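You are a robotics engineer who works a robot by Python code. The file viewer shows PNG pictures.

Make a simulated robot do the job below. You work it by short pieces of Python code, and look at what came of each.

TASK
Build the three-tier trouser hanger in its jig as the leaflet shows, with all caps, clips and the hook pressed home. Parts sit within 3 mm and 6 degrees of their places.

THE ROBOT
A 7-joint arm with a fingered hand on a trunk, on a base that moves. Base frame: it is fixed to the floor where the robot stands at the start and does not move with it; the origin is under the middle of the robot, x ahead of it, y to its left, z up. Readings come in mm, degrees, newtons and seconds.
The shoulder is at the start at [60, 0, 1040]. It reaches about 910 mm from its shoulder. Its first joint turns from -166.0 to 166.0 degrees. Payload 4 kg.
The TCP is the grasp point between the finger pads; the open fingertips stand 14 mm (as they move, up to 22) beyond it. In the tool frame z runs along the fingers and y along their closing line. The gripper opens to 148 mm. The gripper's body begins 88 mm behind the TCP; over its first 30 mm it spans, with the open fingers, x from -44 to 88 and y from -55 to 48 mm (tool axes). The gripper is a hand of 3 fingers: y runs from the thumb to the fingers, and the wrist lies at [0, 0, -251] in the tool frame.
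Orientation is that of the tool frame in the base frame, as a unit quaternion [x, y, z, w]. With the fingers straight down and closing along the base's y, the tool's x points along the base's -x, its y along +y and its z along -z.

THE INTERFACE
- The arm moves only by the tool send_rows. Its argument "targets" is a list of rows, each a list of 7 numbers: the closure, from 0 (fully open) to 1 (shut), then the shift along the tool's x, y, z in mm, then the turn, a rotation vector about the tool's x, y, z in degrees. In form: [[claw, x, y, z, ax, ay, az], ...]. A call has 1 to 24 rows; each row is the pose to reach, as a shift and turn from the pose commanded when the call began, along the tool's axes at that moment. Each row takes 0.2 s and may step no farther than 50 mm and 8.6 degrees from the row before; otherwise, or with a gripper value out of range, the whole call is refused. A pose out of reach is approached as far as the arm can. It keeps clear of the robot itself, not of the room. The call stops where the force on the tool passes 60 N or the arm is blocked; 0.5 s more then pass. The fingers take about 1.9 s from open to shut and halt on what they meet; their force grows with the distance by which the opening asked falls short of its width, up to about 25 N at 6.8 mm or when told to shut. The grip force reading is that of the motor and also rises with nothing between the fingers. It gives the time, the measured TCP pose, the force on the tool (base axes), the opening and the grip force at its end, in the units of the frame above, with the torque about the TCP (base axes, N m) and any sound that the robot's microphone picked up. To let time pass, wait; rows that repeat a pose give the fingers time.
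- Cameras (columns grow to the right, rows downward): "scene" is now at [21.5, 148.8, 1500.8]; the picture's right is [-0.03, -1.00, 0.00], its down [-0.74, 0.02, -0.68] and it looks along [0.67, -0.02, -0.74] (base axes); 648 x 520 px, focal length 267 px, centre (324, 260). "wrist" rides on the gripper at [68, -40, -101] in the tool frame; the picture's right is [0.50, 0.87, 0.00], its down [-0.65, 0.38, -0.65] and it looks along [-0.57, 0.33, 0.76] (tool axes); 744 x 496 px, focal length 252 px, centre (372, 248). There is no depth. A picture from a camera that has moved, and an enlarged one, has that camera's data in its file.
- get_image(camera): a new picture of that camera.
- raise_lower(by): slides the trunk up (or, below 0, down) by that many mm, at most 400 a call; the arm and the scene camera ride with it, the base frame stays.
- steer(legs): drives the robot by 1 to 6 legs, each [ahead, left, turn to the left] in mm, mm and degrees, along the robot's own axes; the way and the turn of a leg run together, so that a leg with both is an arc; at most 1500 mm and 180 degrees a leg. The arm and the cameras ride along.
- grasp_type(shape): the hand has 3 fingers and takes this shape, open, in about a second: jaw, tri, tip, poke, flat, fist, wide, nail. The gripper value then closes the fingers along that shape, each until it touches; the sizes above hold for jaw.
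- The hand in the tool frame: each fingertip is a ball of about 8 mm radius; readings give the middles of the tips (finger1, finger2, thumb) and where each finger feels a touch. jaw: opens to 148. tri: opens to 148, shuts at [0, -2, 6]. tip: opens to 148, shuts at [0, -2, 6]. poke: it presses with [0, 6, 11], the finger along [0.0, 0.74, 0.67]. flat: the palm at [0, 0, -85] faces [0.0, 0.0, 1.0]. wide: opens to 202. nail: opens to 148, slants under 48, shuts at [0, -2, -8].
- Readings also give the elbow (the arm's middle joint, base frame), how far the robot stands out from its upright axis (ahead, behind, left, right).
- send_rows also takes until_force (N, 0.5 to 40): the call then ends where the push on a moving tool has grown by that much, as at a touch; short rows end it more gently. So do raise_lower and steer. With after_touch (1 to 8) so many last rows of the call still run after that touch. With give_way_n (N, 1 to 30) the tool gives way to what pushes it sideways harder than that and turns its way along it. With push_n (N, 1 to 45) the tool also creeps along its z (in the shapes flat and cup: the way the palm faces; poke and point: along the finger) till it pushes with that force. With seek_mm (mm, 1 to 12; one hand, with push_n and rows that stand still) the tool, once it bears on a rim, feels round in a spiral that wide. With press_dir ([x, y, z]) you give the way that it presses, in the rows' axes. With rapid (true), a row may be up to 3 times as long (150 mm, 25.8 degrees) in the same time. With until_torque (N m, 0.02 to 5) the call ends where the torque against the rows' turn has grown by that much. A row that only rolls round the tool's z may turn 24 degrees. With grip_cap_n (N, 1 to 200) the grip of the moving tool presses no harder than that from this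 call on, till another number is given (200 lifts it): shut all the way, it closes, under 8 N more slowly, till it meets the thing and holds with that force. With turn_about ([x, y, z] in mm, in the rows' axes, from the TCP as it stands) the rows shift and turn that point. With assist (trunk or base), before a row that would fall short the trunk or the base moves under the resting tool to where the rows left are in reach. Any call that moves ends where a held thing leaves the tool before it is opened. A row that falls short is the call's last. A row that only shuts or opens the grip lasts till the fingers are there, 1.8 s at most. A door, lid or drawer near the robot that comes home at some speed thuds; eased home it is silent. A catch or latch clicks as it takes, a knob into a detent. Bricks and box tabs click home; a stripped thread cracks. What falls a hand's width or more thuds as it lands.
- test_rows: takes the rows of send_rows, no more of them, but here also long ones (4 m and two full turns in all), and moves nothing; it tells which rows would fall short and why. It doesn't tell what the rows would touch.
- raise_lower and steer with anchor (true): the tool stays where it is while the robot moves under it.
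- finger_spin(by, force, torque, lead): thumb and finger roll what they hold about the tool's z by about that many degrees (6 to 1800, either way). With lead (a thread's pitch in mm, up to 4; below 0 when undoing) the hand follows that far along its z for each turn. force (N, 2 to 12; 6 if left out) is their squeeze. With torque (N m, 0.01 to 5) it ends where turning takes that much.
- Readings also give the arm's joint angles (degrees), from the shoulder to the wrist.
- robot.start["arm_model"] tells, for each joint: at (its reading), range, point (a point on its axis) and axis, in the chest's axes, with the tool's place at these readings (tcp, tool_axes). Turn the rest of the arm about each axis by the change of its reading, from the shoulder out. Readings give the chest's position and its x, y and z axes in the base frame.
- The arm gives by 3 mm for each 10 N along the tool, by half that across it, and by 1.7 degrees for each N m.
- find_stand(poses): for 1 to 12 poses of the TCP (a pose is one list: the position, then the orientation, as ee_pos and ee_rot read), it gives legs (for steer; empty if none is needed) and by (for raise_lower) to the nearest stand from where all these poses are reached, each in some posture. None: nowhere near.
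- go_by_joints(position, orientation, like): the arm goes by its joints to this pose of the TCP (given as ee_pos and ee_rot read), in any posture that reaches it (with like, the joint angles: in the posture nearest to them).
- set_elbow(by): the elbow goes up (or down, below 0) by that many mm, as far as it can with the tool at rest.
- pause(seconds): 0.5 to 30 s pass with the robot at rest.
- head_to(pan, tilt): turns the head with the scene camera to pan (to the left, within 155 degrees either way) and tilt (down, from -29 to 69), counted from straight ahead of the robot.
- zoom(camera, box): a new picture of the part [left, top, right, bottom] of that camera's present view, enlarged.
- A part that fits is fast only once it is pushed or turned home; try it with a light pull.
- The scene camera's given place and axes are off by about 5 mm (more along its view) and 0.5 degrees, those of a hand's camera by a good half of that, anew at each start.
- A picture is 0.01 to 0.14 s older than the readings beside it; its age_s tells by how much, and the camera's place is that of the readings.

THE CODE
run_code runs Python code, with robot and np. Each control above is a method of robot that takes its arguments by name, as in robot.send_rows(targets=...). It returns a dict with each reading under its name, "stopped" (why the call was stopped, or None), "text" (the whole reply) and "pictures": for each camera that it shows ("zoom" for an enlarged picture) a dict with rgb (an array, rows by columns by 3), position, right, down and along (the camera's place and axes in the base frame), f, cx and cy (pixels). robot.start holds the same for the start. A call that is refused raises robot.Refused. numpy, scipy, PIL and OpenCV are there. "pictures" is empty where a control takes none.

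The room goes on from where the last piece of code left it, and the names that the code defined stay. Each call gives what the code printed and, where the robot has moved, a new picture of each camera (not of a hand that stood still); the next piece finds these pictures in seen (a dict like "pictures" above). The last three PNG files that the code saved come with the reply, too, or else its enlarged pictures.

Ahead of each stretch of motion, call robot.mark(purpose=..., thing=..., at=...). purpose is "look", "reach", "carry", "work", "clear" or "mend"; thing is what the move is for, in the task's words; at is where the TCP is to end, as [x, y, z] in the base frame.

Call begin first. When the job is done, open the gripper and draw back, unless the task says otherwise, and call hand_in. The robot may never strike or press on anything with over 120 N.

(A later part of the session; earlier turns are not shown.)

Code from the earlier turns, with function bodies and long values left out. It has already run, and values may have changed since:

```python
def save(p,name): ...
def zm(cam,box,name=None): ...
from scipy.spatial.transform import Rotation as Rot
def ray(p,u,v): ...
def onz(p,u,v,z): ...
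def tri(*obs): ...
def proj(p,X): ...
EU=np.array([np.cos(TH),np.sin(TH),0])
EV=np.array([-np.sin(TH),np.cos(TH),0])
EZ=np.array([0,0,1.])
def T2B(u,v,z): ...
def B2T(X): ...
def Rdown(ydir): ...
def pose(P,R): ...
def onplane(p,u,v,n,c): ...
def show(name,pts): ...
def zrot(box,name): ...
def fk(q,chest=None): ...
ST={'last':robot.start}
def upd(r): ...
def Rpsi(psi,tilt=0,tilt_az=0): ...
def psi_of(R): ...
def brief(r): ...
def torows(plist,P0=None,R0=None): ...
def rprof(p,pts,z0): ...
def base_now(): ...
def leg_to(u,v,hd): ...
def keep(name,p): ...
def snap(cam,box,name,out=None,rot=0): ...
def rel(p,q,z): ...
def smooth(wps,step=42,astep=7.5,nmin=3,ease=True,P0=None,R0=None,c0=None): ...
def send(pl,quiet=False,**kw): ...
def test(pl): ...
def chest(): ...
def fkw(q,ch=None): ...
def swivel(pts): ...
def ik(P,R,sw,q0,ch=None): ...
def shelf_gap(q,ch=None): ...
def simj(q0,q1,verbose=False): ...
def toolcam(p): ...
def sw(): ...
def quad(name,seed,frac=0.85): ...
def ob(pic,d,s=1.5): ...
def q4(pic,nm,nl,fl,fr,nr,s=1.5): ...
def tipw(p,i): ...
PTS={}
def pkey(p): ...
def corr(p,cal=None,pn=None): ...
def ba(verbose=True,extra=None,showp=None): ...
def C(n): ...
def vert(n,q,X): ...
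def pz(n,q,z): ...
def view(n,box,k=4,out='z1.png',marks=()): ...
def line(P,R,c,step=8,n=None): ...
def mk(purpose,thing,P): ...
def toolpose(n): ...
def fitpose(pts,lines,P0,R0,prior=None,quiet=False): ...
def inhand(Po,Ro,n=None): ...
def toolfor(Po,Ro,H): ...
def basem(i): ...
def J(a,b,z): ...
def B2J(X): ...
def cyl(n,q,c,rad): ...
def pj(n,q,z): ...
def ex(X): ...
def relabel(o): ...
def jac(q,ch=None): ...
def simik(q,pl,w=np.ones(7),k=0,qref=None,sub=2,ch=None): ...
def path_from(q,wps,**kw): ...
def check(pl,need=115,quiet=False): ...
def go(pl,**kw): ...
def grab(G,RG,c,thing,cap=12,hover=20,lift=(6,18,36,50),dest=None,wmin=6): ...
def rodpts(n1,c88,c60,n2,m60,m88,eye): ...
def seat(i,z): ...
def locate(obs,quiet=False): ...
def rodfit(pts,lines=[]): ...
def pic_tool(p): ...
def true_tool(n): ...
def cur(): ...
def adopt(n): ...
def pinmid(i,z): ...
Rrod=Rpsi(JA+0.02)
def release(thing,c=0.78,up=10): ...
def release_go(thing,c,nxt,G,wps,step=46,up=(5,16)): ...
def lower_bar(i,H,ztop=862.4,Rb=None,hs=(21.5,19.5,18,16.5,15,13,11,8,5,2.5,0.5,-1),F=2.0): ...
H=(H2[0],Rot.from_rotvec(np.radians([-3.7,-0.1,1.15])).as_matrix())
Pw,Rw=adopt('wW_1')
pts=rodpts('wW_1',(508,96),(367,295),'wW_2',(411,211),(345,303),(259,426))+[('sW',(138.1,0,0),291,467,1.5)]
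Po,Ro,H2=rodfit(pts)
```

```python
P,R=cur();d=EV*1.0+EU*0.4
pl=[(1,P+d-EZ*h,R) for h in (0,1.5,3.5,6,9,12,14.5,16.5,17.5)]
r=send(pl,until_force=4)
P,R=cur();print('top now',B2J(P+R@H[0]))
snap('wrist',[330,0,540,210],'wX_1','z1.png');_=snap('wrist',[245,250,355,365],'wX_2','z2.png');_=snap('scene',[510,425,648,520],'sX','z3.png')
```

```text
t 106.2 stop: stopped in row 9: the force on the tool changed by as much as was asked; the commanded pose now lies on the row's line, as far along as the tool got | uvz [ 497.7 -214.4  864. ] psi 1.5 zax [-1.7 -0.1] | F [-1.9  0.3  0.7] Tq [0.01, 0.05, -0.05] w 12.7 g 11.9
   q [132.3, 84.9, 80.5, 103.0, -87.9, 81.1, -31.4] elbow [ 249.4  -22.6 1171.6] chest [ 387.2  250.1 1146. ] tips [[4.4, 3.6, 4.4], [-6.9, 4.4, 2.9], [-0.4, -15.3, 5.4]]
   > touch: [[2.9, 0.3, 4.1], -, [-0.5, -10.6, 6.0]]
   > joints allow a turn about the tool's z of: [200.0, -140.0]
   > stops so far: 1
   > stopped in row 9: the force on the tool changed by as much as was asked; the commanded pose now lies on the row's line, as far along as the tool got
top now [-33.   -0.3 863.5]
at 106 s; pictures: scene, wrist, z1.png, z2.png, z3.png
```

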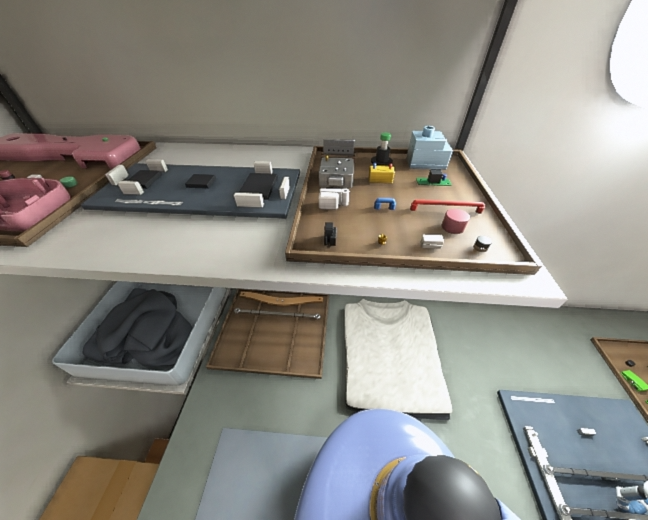

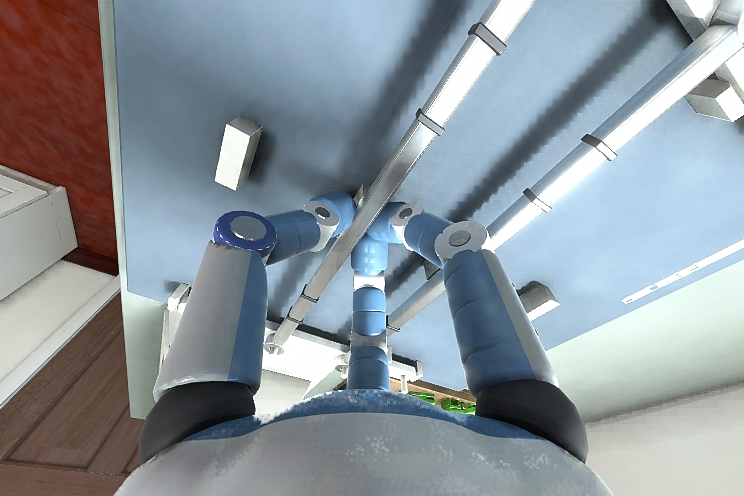

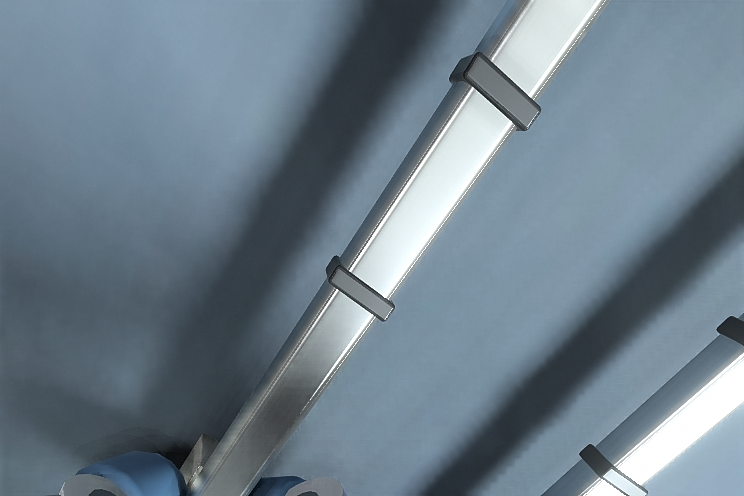

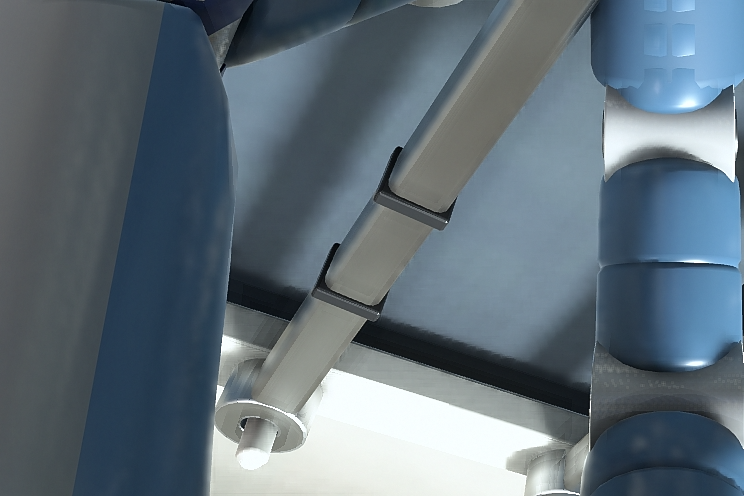

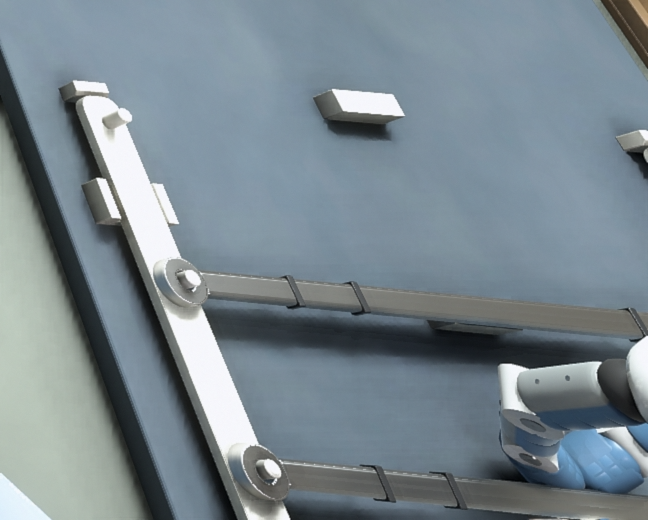

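```python
G=T2B(923,611,842.3)
r=release_go('second rod',0.78,'third rod',G,[(0.78,T2B(580,-170,903),Rpsi(0)),(0.78,T2B(820,10,905),Rpsi(0)),(0.78,T2B(905,330,900),Rpsi(0)),(0.78,G+EZ*32,Rpsi(0.3))],step=48)
mk('look','jig',cur()[0])
r=upd(robot.head_to(pan=-28,tilt=58))
_=robot.get_image(camera='wrist')
snap('wrist',[330,0,540,210],'wY_1','z1.png');_=snap('wrist',[240,205,400,335],'wY_2','z2.png');_=snap('wrist',[380,0,744,340],'wY_3','z3.png')
```

```text
rows 27 min gap 163 end swivel -82 end q [ -6.4  87.4  81.7  64.1 -84.   83.7  69.5] margins [ 31.5  30.6  61.7  34.5  76.1  31.3 100.5] OK
rows 24 min gap 160 end swivel -81 end q [ -6.3  87.1  81.4  64.3 -83.6  83.5  69.6] margins [ 32.8  30.9  61.9  34.7  78.5  31.5 100.6] OK
t 113.2 stop: None | uvz [921.7 612.2 874.6] psi 0.5 zax [-0.3 -0.1] | F [ 1.2  0.5 -0.1] Tq [-0.02, 0.05, -0.01] w 33.3 g 0.0
   q [-6.2, 86.9, 81.3, 64.7, -83.3, 83.5, 69.7] elbow [ 781.4  320.9 1157.3] chest [ 389.2  249.3 1145. ] tips [[20.5, 12.5, 5.7], [-21.1, 12.5, 5.7], [0.2, -24.1, 6.5]]
   > joints allow a turn about the tool's z of: [100.0, -240.0]
   > stops so far: 1
   swivel -81 shelf gap 187
at 115 s; pictures: scene, wrist, z1.png, z2.png, z3.png
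```

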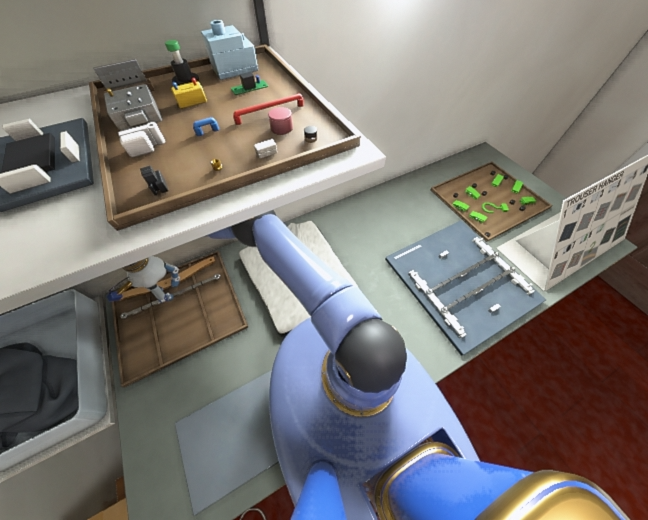

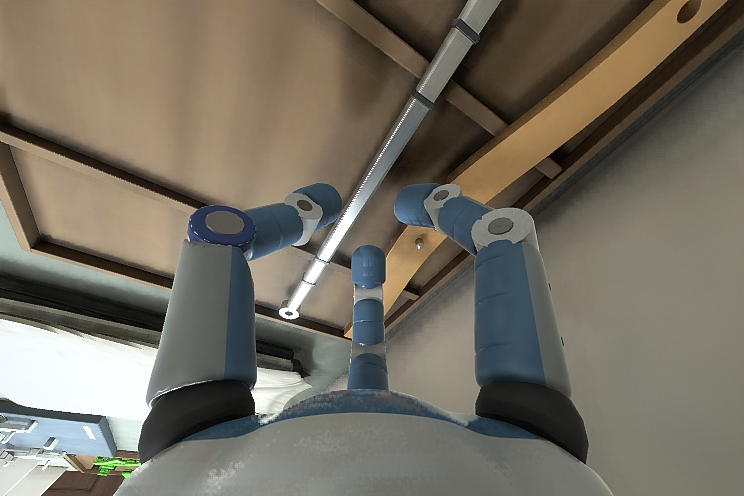

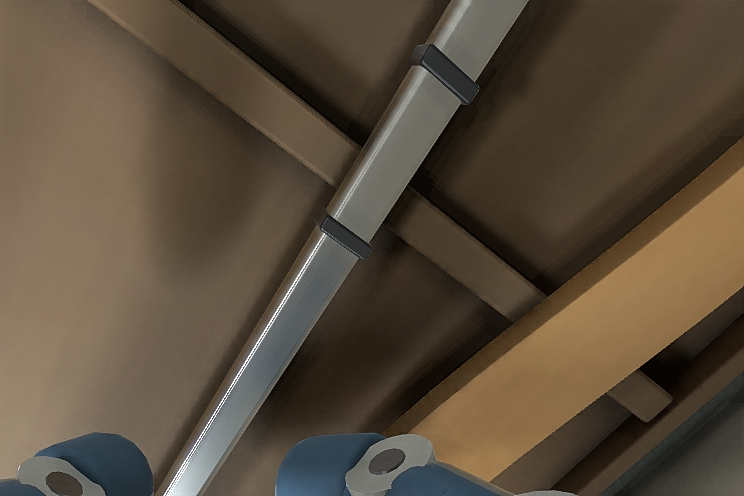

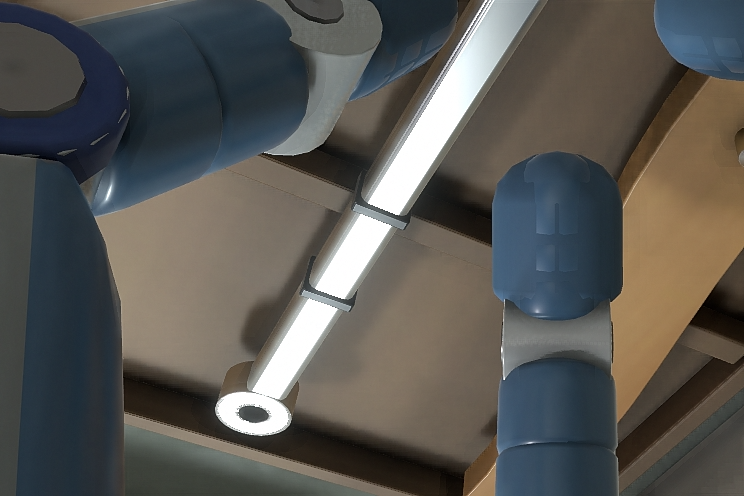

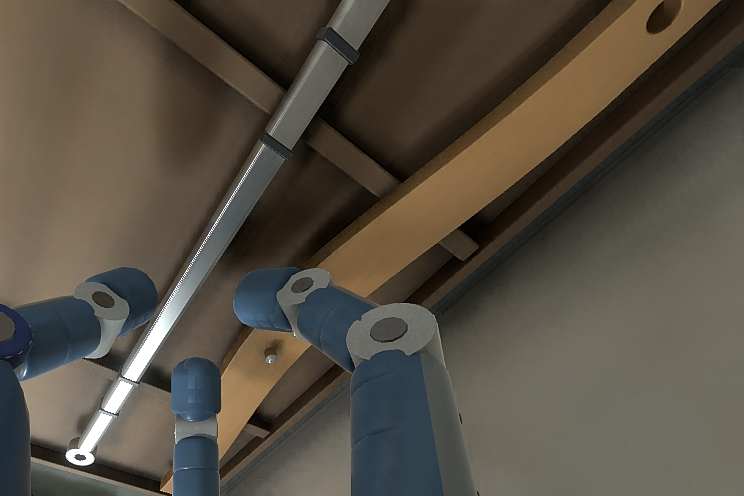

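```python
snap('scene',[425,155,560,245],'sY_tray2','z1.png');snap('scene',[540,150,648,295],'sY_leaf','z2.png');snap('scene',[400,225,545,345],'sY_jig','z3.png')
adopt('wY_1')
pts=rodpts('wY_1',(450,75),(347,237),'wY_2',(380,216),(325,299),(253,414))
Po,Ro=fitpose(pts,[],T2B(916.5,611,840.4),Rpsi(0.3),prior=[20,20,2,.2,.2,5]);print(B2T(Po),psi_of(Ro))
print('wood near edge',pz('wY_1',(440,383),841),pz('wY_2',(660,112),841),'pin',pz('wY_3',(270,358),849))
```

```text
fit [ 0.2 -0.1  0.6 -0.   0.   0.1] sd [0.2 0.2 0.4 0.2 0.2 0.1] res [-0.  -0.1 -0.  -0.  -0.3  0.   0.8  0.1 -0.4 -0.   0.  -0.   0.3 -0.
  0.1  0. ]
[916.4 611.2 839.8] 0.2377742841811284
wood near edge [953.  659.4 841. ] [949.  599.5 841. ] pin [963.4 604.7 849. ]
at 115 s; pictures: z1.png, z2.png, z3.png
```

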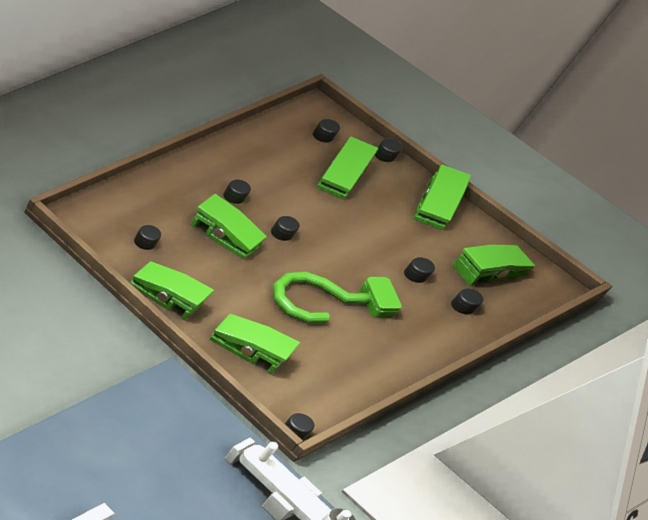

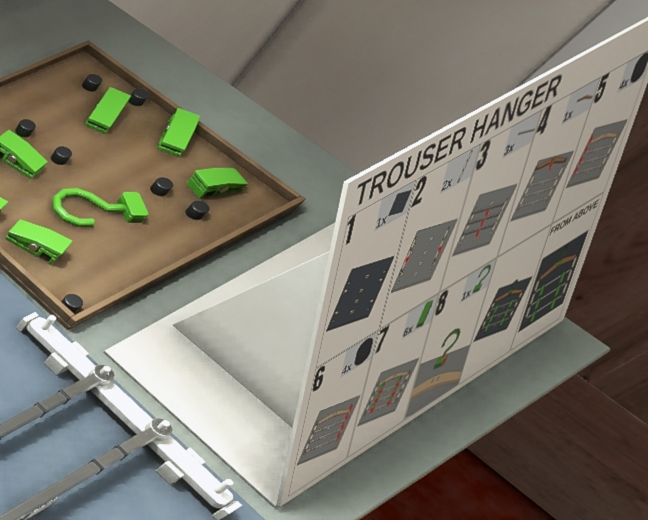

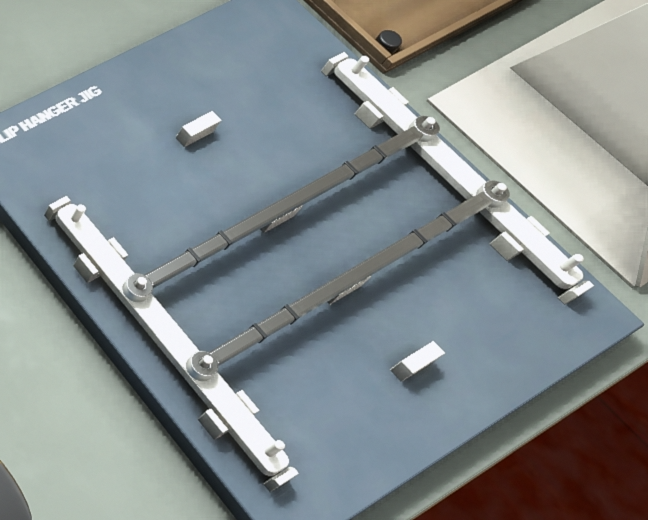

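```python
G=Po+EU*6+EZ*2.7
r=grab(G,Rpsi(psi_of(Ro)),0.78,'third rod',cap=14,dest=J(-97.8+6,0,865))
_=robot.get_image(camera='wrist')
snap('wrist',[330,0,540,210],'wZ_1','z1.png');_=snap('wrist',[245,250,355,365],'wZ_2','z2.png')
```

```text
t 116.2 stop: None | uvz [923.9 611.9 842.5] psi -0.0 zax [-0.1  0.1] | F [ 1.1 -0.3  0.2] Tq [-0.01, 0.02, 0.01] w 33.3 g 0.1
   q [-6.8, 89.1, 78.9, 63.6, -84.2, 80.5, 69.7] elbow [ 781.3  326.1 1144.9] chest [ 389.2  249.4 1145. ] tips [[20.5, 12.5, 5.7], [-21.1, 12.5, 5.7], [0.2, -24.1, 6.5]]
   > joints allow a turn about the tool's z of: [100.0, -240.0]
   > stops so far: 1
t 117.7 stop: None | uvz [923.7 611.9 842.6] psi -0.0 zax [-0.1  0.1] | F [0.8 0.2 0.8] Tq [-0.01, -0.01, -0.04] w 12.7 g 5.4
   q [-6.7, 89.0, 78.9, 63.7, -84.2, 80.4, 69.8] elbow [ 781.2  323.6 1145.4] chest [ 389.3  249.4 1145. ] tips [[8.5, 5.1, 8.0], [-11.8, 7.2, 6.3], [-0.1, -17.6, 5.4]]
   > mean force: [-0.16, -0.01, 0.06]
   > touch: [[8.5, -0.4, 6.4], -, [-0.5, -11.0, 7.2]]
   > joints allow a turn about the tool's z of: [100.0, -240.0]
   > stops so far: 1
t 118.3 stop: None | uvz [923.7 611.9 842.4] psi -0.0 zax [-0.1  0.1] | F [ 0.2 -0.4  0.2] Tq [0.01, -0.01, -0.04] w 12.8 g 14.2
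   q [-6.7, 89.1, 78.9, 63.7, -84.2, 80.4, 69.8] elbow [ 778.6  323.8 1141.3] chest [ 389.3  249.4 1145. ] tips [[4.3, 3.4, 4.2], [-7.1, 4.9, 2.6], [-0.5, -16.2, 4.5]]
   > mean force: [0.01, 0.04, 0.39]
   > touch: [[1.3, 0.9, 3.8], -, [-0.4, -11.4, 5.3]]
   > stops so far: 1
t 119.5 stop: None | uvz [924.1 611.6 894. ] psi -0.0 zax [0.1 0.1] | F [ 0.6 -0.6 -0.1] Tq [-0.01, -0.01, 0.06] w 12.9 g 14.6
   q [-6.0, 85.3, 82.0, 64.8, -82.4, 84.7, 70.1] elbow [ 778.4  321.8 1170.1] chest [ 389.2  249.  1147.1] tips [[4.1, 5.5, 4.6], [-7.1, 4.9, 2.6], [-0.5, -16.2, 4.5]]
   > touch: [[2.1, 1.1, 5.1], -, [0.5, -11.5, 5.2]]
   > joints allow a turn about the tool's z of: [100.0, -240.0]
   > stops so far: 1
at 119 s; pictures: scene, wrist, z1.png, z2.png
```

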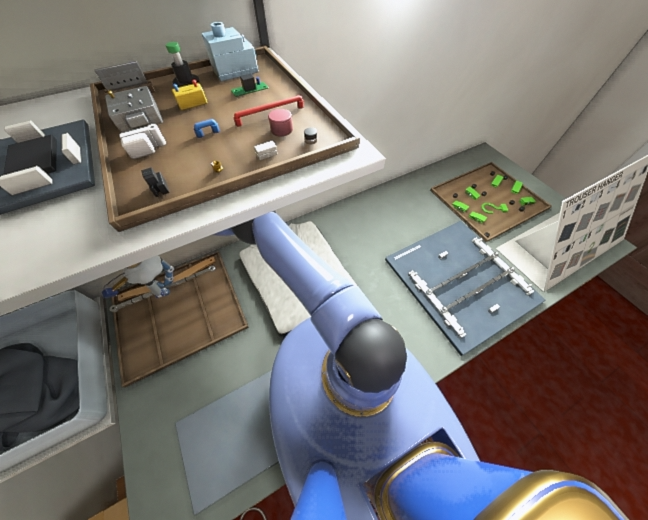

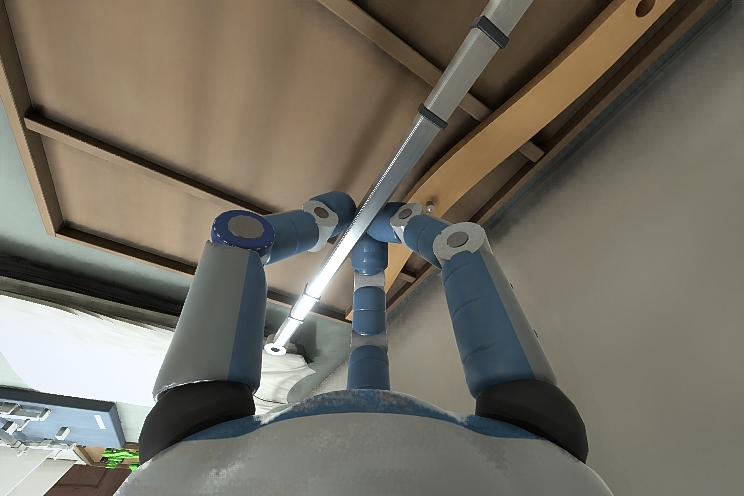

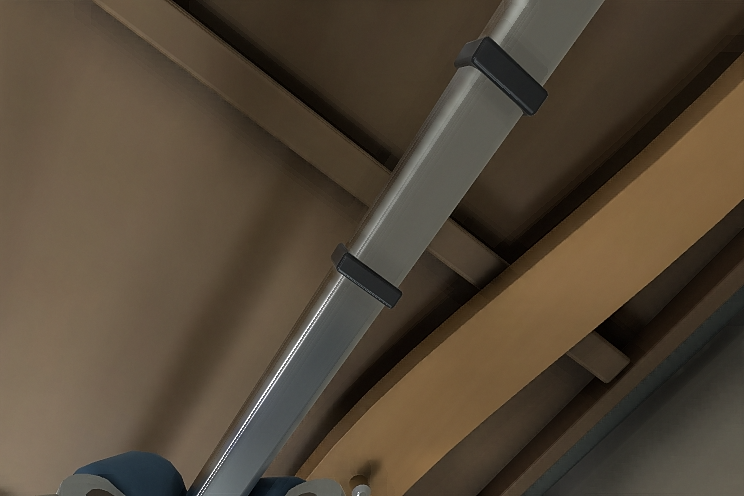

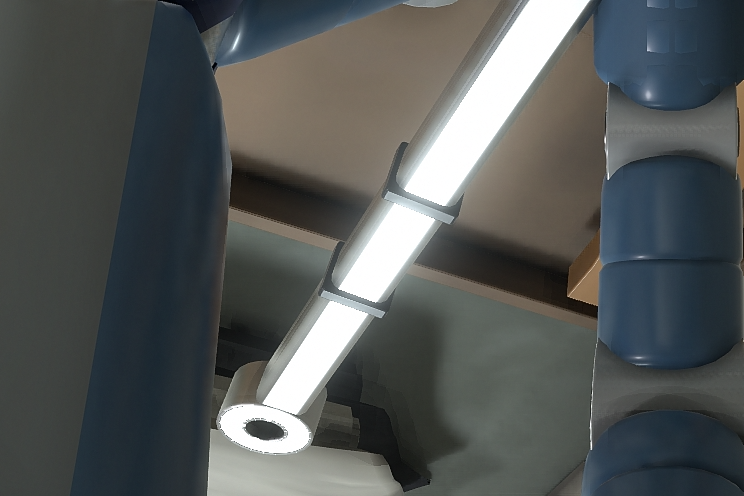

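```python
Pw,Rw=true_tool('wZ_1')
pts=rodpts('wZ_1',(510,76),(370,280),'wZ_2',(417,210),(352,306),(264,429))
Po,Ro,H=rodfit(pts)
Pt,Rt=toolfor(pinmid(0,888),Rrod,H);print(B2T(Pt))
mk('carry','third rod',Pt-EZ*24)
pl=smooth([(1,T2B(905,330,903),Rpsi(0)),(1,T2B(780,-40,903),Rpsi(0)),(1,Pt+EU*70+EV*10+EZ*12,Rt),(1,Pt,Rt)],step=49.5)
r=go(pl)
_=robot.get_image(camera='wrist')
snap('wrist',[330,0,540,210],'wa_1','z1.png');_=snap('wrist',[245,250,355,365],'wa_2','z2.png');_=snap('scene',[440,255,550,345],'sa','z3.png')
```

```text
fit [-0.9 -6.7  0.2  0.1 -0.3  0.5] sd [0.2 0.2 0.4 3.  0.3 0.1] res [ 0.3 -0.3 -0.4  0.6 -0.   0.   0.1 -0.8 -0.   0.5 -0.  -0.3  0.   0.
 -0.   0. ]
in hand [-0.9 -6.7  0.2] [ 0.1 -0.3  0.5]
eyes [403.2 961.  892.8] [398.7 684.8 894. ]
[ 433.8 -217.6  888.3]
rows 26 min gap 155 end swivel -80 end q [141.5  83.   82.9 102.8 -84.4  81.8 -40.7] margins [ 22.5  33.2  62.6  34.4  79.6  30.7 100.3] OK
t 125.5 stop: None | uvz [ 431.9 -218.4  890. ] psi 1.1 zax [-0.1 -0.2] | F [-0.  -0.9 -0.8] Tq [-0.0, -0.02, 0.01] w 12.7 g 14.4
   q [141.6, 83.3, 83.6, 103.0, -85.1, 82.3, -40.5] elbow [ 209.5   12.  1181.8] chest [ 388.7  249.4 1146.1] tips [[4.3, 4.5, 3.9], [-7.1, 3.3, 2.7], [-0.5, -16.2, 4.5]]
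   > touch: [[0.9, 1.1, 3.9], -, [-0.3, -10.9, 5.4]]
   > joints allow a turn about the tool's z of: [310.0, -130.0]
   > stops so far: 1
   swivel -81 shelf gap 259
at 126 s; pictures: scene, wrist, z1.png, z2.png, z3.png
```

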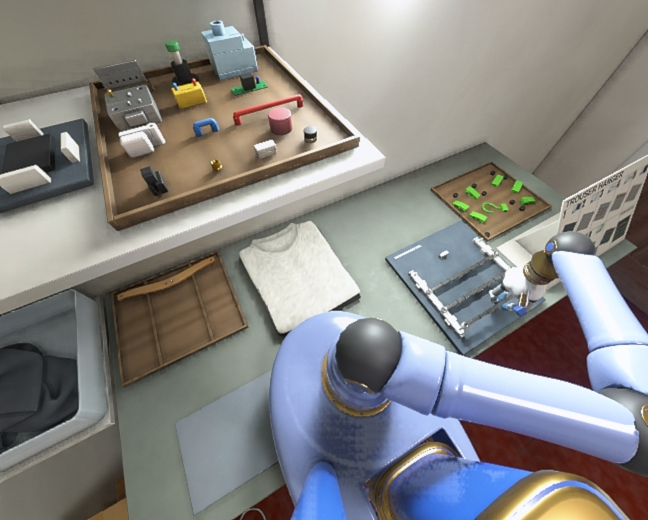

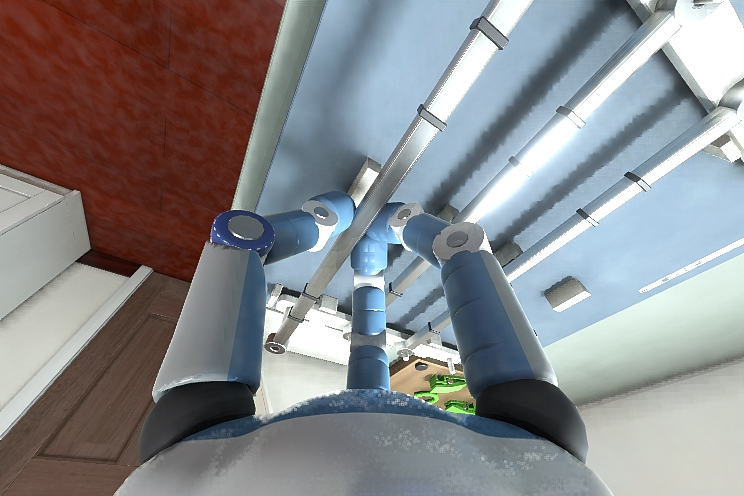

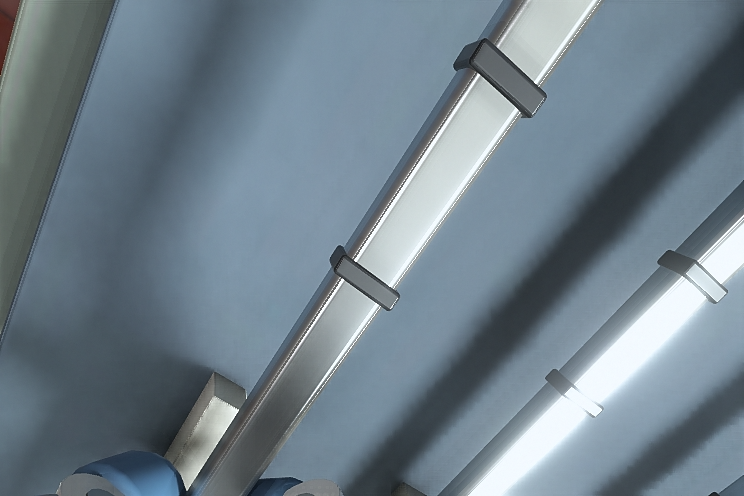

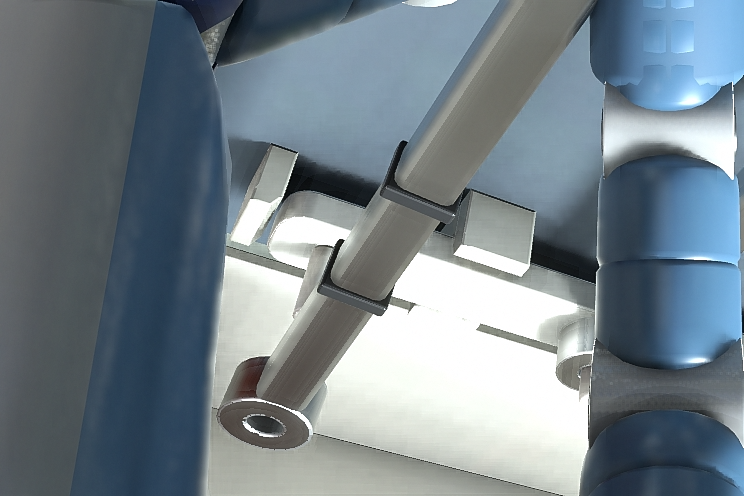

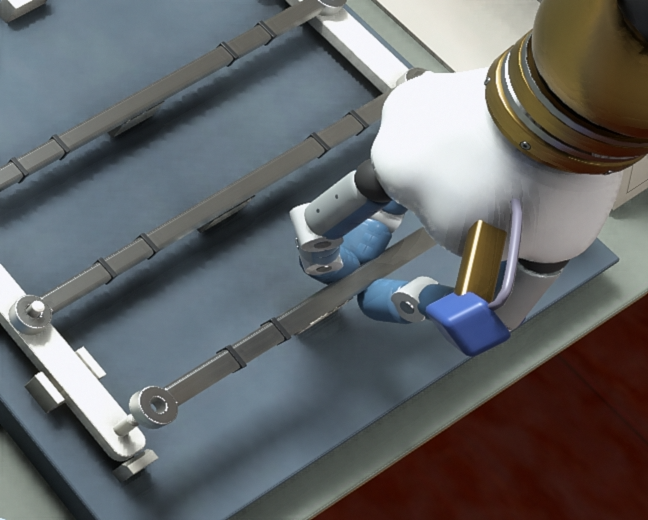

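```python
snap('wrist',[610,0,744,170],'wa_3','z1.png');snap('wrist',[385,335,470,385],'wa_4','z2.png');_=snap('wrist',[530,260,610,320],'wa_5','z3.png')
for k in ('L1','L2','cf_fr'): print(k,proj(C('wa_3'),PTS[k]))
for k in ('R2','R3'): print(k,proj(C('wa_4'),PTS[k]))
for k in ('s4nl','s4fl','s4fr','s4nr'): print(k,proj(C('wa_5'),PTS[k]))
for k in ('dn_nl','dn_fl'): print(k,proj(C('wa_2'),PTS[k]))
for k in ('s1nl','s1fl'): print(k,proj(C('wa_1'),PTS[k]))
print([(k,proj(C('sa'),PTS[k])) for k in ('L1','cn_nl','cn_fl','cn_nr')],proj(C('sa'),PTS['L0']-EZ*16.6))
```

```text
L1 [696.8 -29.4]
L2 [870.  290.4]
cf_fr [708.1 468.2]
R2 [189.7 232.9]
R3 [600.9 352.4]
s4nl [498.2 242. ]
s4fl [547.7 274.8]
s4fr [284.8 419.5]
s4nr [236.  393.7]
dn_nl [464.3 237.8]
dn_fl [532.6 260.3]
s1nl [216.9 392.4]
s1fl [249.9 412.2]
[('L1', array([ 39.9, 304.2])), ('cn_nl', array([ 58.7, 402.9])), ('cn_fl', array([ 35.9, 375. ])), ('cn_nr', array([106.9, 373.5]))] [120.1 429.8]
at 126 s; pictures: z1.png, z2.png, z3.png
```

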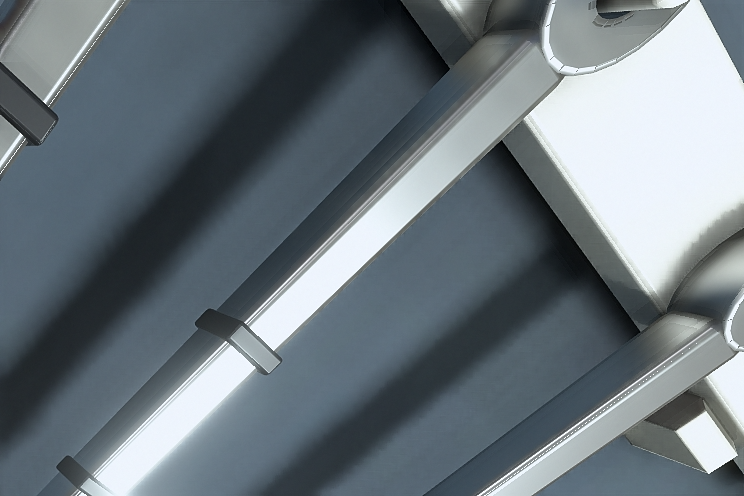

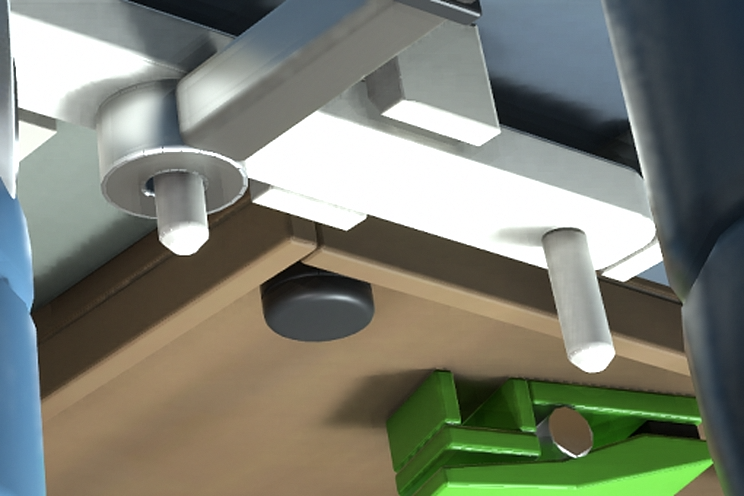

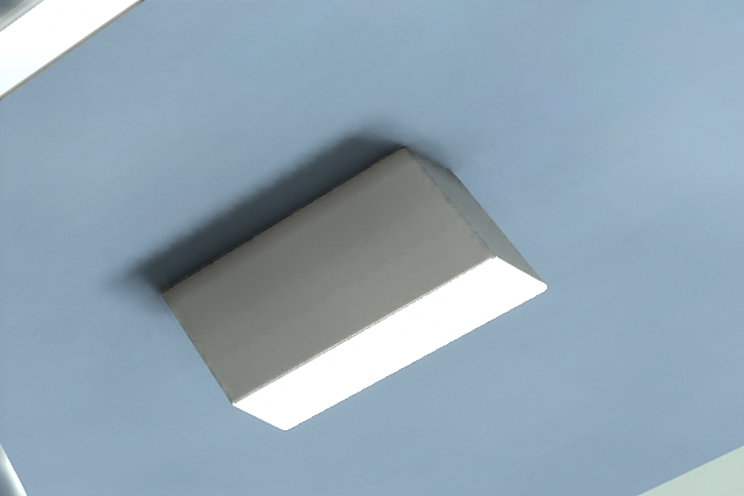

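```python
locate([('wa_3','cf_fr',708,474,3),('wa_4','R2',185,249,4),('wa_4','R3',593,367,4),('wa_5','s4nl',496,257,4),('wa_5','s4fl',549,287,4),('wa_5','s4fr',285,431,4),('wa_5','s4nr',232,404,4),('wa_2','dn_nl',461,243,2),('wa_2','dn_fl',529,265,2),('wa_1','s1nl',213,396,2)])
locate([('sa','L1',38,305,1.5),('sa','cn_nl',57,403,2),('sa','cn_nr',106,374,2)])
Pw,Rw=adopt('wa_1')
pts=rodpts('wa_1',(509,78),(368,283),'wa_2',(416,206),(351,301),(264,425))+[('sa',(138.1,0,0),157,406,1.5)]
col=[('wa_1',(90,-5.8,-1),483,37,3),('wa_1',(90,5.8,-1),549,95,3),('wa_1',(87.2,5.8,-1),533,118,3),('wa_1',(87.2,-5.8,-1),469,64,3),('wa_2',(-62,-5.8,-1),380,195,2.5),('wa_2',(-62,5.8,-1),449,224,2.5),('wa_2',(-90,-5.8,-1),317,291,2.5),('wa_2',(-90,5.8,-1),381,317,2.5)]
Po,Ro,H=rodfit(pts+col)
print('pins',pj('sY_jig',(281,446),869),pj('sY_jig',(579,258),869),pj('sY_jig',(208,360),869),pj('sY_jig',(500,186),869),pj('sY_jig',(82,209),869),pj('sY_jig',(364,60),869))
```

```text
pose error [0.4, 0.62, -0.79] [0.1, 0.15, 0.04] res [-0.1 -0.3 -0.2 -0.9  1.  -0.3  0.2 -0.5 -0.7  0.2 -0.5  0.4  0.5  0.6
 -0.2 -0.   0.   0.3  0.7 -0.3]
pose error [-0.06, -0.19, 0.11] [-0.03, 0.0, -0.01] res [ 0.3 -0.2  0.1  0.2 -0.3 -0. ]
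fit [-1.1 -6.6  1.2 -3.8 -0.4  0.7] sd [0.1 0.1 0.2 1.7 0.2 0.1] res [-0.1  0.4  0.2 -0.4  0.6 -0.3  0.6 -0.7 -0.1  0.2  0.  -0.7  0.4 -0.5
 -0.1  0.5 -0.4  0.6 -0.4 -1.  -1.3  0.6  0.1  0.5 -0.7  0.2  0.7 -0.4
 -0.1 -0.3  0.1 -1.3 -0.   0. ]
in hand [-1.1 -6.6  1.2] [-3.8 -0.4  0.7]
eyes [-98.2 134.6 887.9] [ -98.5 -141.6  890.3]
pins [-98.5 138.2 869. ] [ -97.5 -138.3  869. ] [-32.6 138.8 869. ] [ -31.1 -137.3  869. ] [ 96.8 138.5 869. ] [  97.6 -136.8  869. ]
at 126 s; pictures: none, as the robot has not moved
```

```python
r=lower_bar(0,H,hs=(23,20.5,18.5,17,15.5,13.5,11,8,5,2.5,0.5,-1),F=3.5)
snap('wrist',[330,0,540,210],'wb_1','z1.png');_=snap('wrist',[245,250,355,365],'wb_2','z2.png');_=snap('scene',[440,255,550,345],'sb','z3.png')
```

```text
to [ 433.6 -217.4  863.4] from [ 432.5 -220.   890.3]
t 128.3 stop: None | uvz [ 434.6 -215.8  863. ] psi 1.2 zax [-1.8  0.8] | F [-1.4  0.5  1.5] Tq [0.02, 0.04, 0.03] w 12.8 g 14.1
   q [139.9, 84.2, 80.0, 102.6, -87.0, 80.8, -39.2] elbow [ 215.8    5.2 1172.2] chest [ 388.6  249.6 1146.1] tips [[4.3, 4.5, 3.9], [-7.1, 3.3, 2.7], [-0.5, -16.2, 4.5]]
   > touch: [[1.6, 0.3, 4.3], -, [-0.7, -10.3, 5.1]]
   > joints allow a turn about the tool's z of: [210.0, -130.0]
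   > stops so far: 1
top now [-96.    0.5 862.5]
at 128 s; pictures: scene, wrist, z1.png, z2.png, z3.png
```

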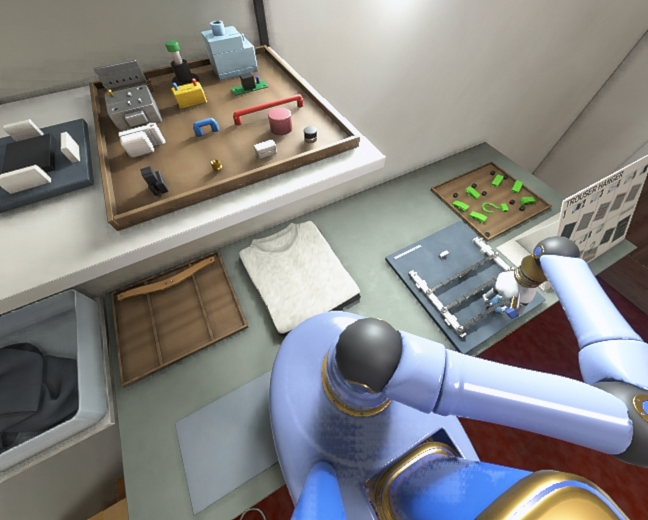

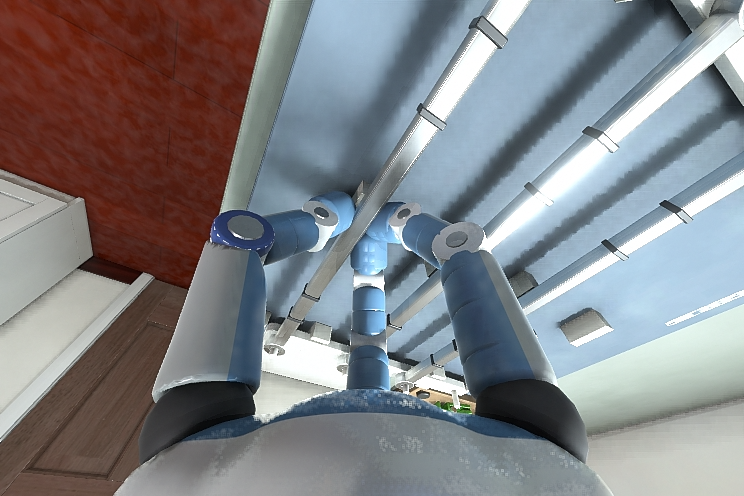

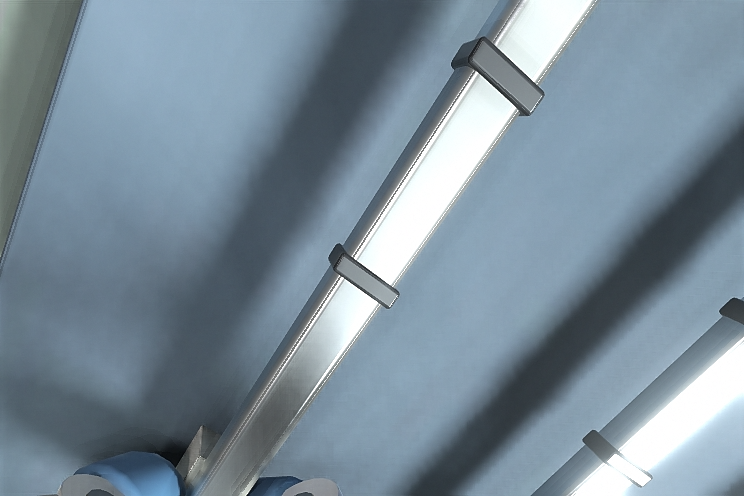

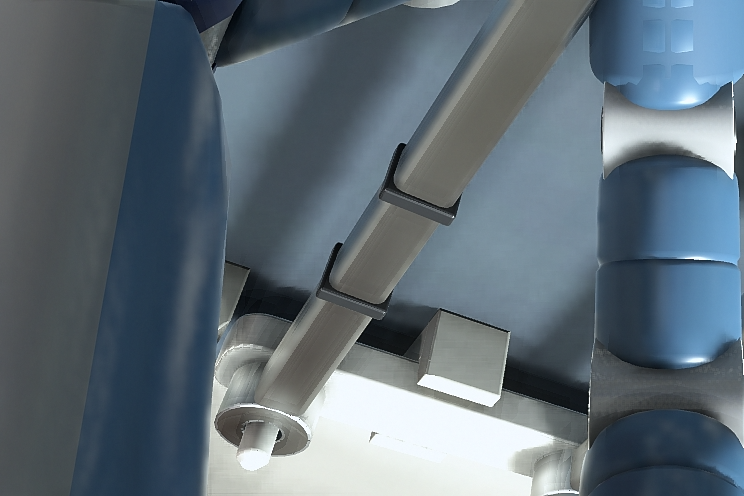

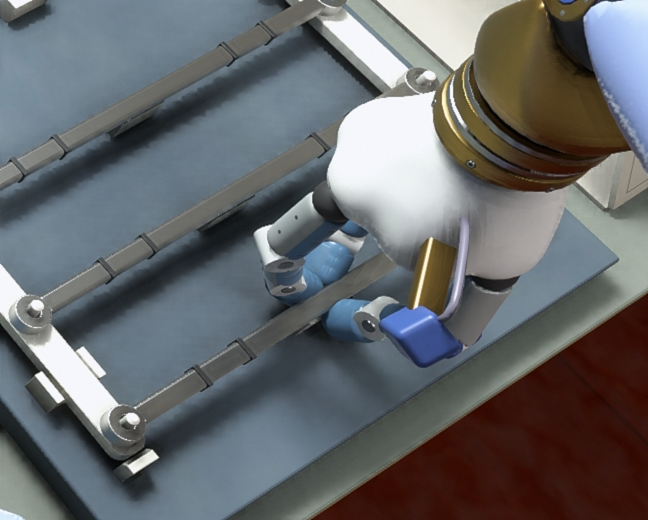

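```python
print('rim outer top',[pz('wY_3',q,833) for q in [(744,50),(600,177),(440,312)]])
print('wall foot',[pz('wY_3',q,820) for q in [(744,72),(600,200),(450,320)]])
print('wall foot S',[pz('sY_tray2',q,820) for q in [(0,97),(235,5)]],[pz('S0',q,820) for q in [(300,197),(470,174),(200,211)]])
print('wood centre edges',pz('sA_tray',(372,66),840.7),pz('sA_tray',(368,104),840.7),'pins',pz('sA_tray',(357,79),848),pz('sA_tray',(388,82),848),'pin bases',pz('sA_tray',(358,84),840.7),pz('sA_tray',(388,87),840.7))
print('ends',[pz('sA_tray',q,840.7) for q in [(141,30),(134,54),(628,62),(626,86)]])
print('rim S',pz('sP',(400,52),833))
q0=np.array(ST['last']['joint angles'])
pl1=smooth([(0.7,T2B(520,-180,903),Rpsi(0)),(0.7,T2B(820,10,905),Rpsi(0)),(0.7,T2B(925,330,900),Rpsi(0)),(0.7,T2B(969,611,875),Rpsi(0)),(0.7,T2B(969,611,843),Rpsi(0))],step=48)
qs=simik(q0,pl1);print(qs[-1],min(shelf_gap(q) for q in qs))
p,R_,_=fkw(qs[-1])
pl2=smooth([(1,T2B(965,610,893),Rpsi(0)),(1,T2B(895,440,905),Rpsi(-15)),(1,T2B(850,220,905),Rpsi(-70)),(1,T2B(780,-40,905),Rpsi(-135)),(1,T2B(652,-216,890),Rpsi(-179.5)),(1,T2B(652,-216,864),Rpsi(-179.5))],P0=p,R0=R_,c0=1)
qs2=simik(qs[-1],pl2);print(len(pl2),qs2[-1],min(shelf_gap(q) for q in qs2),np.array(qs2)[:,6].max(),swivel(fkw(qs2[-1])[2]))
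view('wY_3',(400,20,744,350),2,'z1.png')
```

```text
rim outer top [array([1020.7,  760.9,  833. ]), array([1022.9,  722.1,  833. ]), array([1023.8,  656.5,  833. ])]
wall foot [array([1041. ,  766.2,  820. ]), array([1045.5,  721.7,  820. ]), array([1045.5,  653.8,  820. ])]
wall foot S [array([1047.1, -480.2,  820. ]), array([1047.9, -768.7,  820. ])] [array([1053.5,   -4.3,  820. ]), array([1043.9, -847.5,  820. ]), array([1054.9,  416. ,  820. ])]
wood centre edges [979.3 614.1 840.7] [952.  610.8 840.7] pins [963.9 619.  848. ] [963.3 600.4 848. ] pin bases [965.6 619.7 840.7] [965.  601.6 840.7]
ends [array([993.7, 759.9, 840.7]), array([975.5, 758.5, 840.7]), array([995.7, 462.2, 840.7]), array([978.1, 461.7, 840.7])]
rim S [1008.2  598.   833. ]
[-12.5  91.1  80.2  46.2 -83.9  82.2  58.3] 160.71844512793928
33 [108.9  77.6  72.1  92.6 -77.9  72.  159.2] 148.55681980116935 159.20893494036457 -68.64337404845007
at 128 s; pictures: z1.png
```

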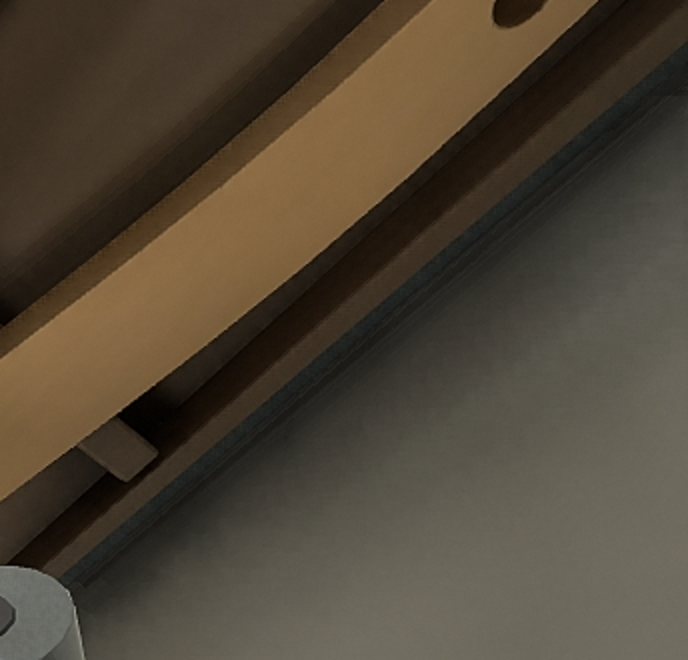

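```python
G=T2B(974.5,610.7,843)
r=release_go('third rod',0.78,'top bar',G,[(0.72,T2B(520,-180,903),Rpsi(0)),(0.62,T2B(820,10,905),Rpsi(0)),(0.62,T2B(925,330,900),Rpsi(0)),(0.62,G+EZ*36-EU*6,Rpsi(0.2))],step=49.5)
_=robot.get_image(camera='wrist')
snap('wrist',[330,0,560,210],'wc_1','z1.png');_=snap('wrist',[240,150,420,345],'wc_2','z2.png');_=snap('scene',[400,225,545,345],'sc_jig','z3.png')
```

```text
rows 29 min gap 161 end swivel -81 end q [-11.7  87.8  81.3  48.  -82.5  85.   58.9] margins [ 23.9  30.2  62.   32.3  77.1  30.  107.2] OK
rows 26 min gap 163 end swivel -82 end q [-11.7  88.   81.8  47.9 -83.   85.2  58.9] margins [ 24.9  30.   61.6  32.4  78.7  29.8 107.1] OK
t 136.3 stop: None | uvz [966.  612.2 877.2] psi 0.4 zax [ 0.1 -0.1] | F [-1.  -0.7  1. ] Tq [0.0, 0.01, 0.0] w 55.6 g 0.1
   q [-11.6, 87.3, 81.0, 48.7, -82.2, 85.1, 59.4] elbow [ 769.6  351.  1151.9] chest [ 388.1  249.9 1142.1] tips [[31.1, 18.0, 5.3], [-30.9, 18.0, 5.2], [0.3, -35.9, 5.8]]
   > joints allow a turn about the tool's z of: [110.0, -230.0]
   > stops so far: 1
   swivel -81 shelf gap 193
at 136 s; pictures: scene, wrist, z1.png, z2.png, z3.png
```

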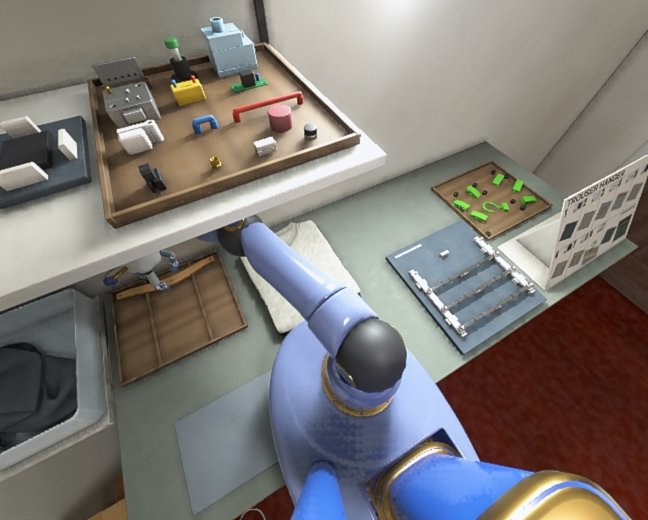

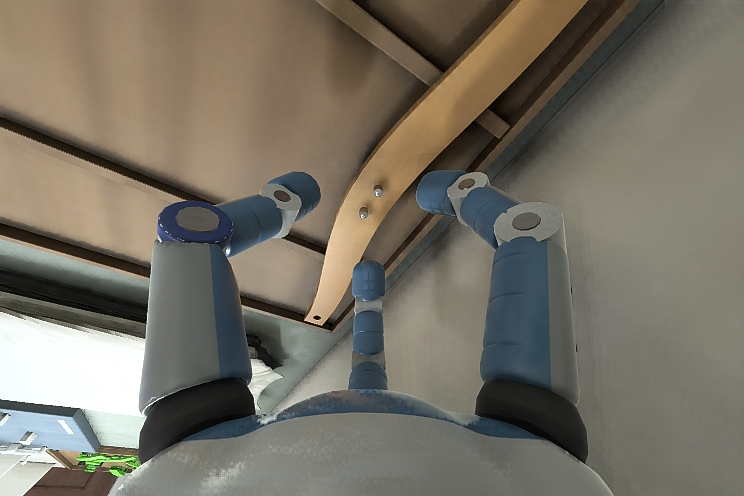

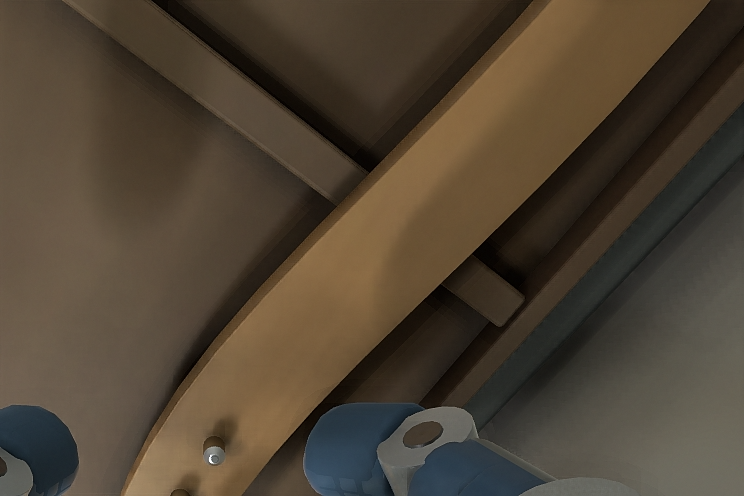

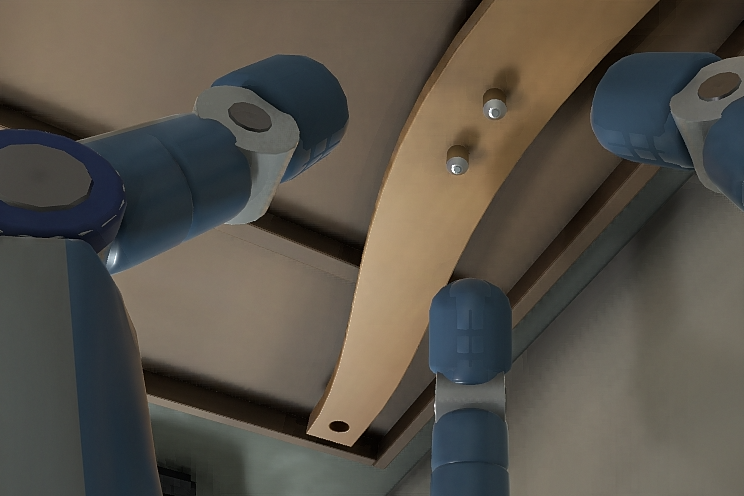

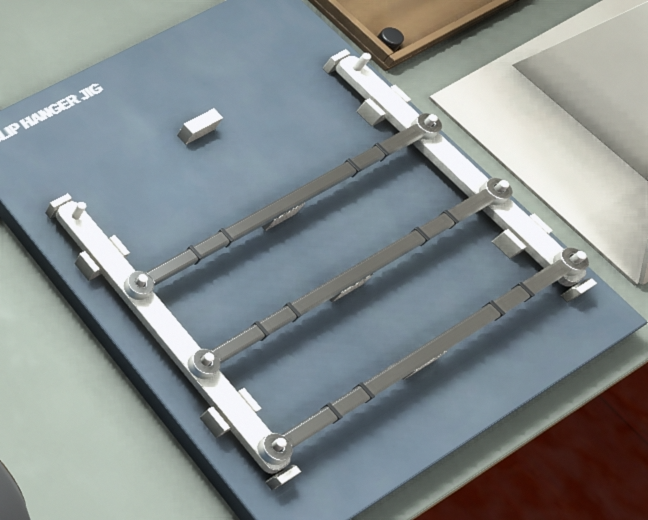

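```python
snap('wrist',[335,172,410,232],'wc_3','z1.png');snap('wrist',[290,285,350,335],'wc_4','z2.png');_=snap('scene',[105,245,235,315],'sc_w','z3.png')
```

```text
at 136 s; pictures: z1.png, z2.png, z3.png
```

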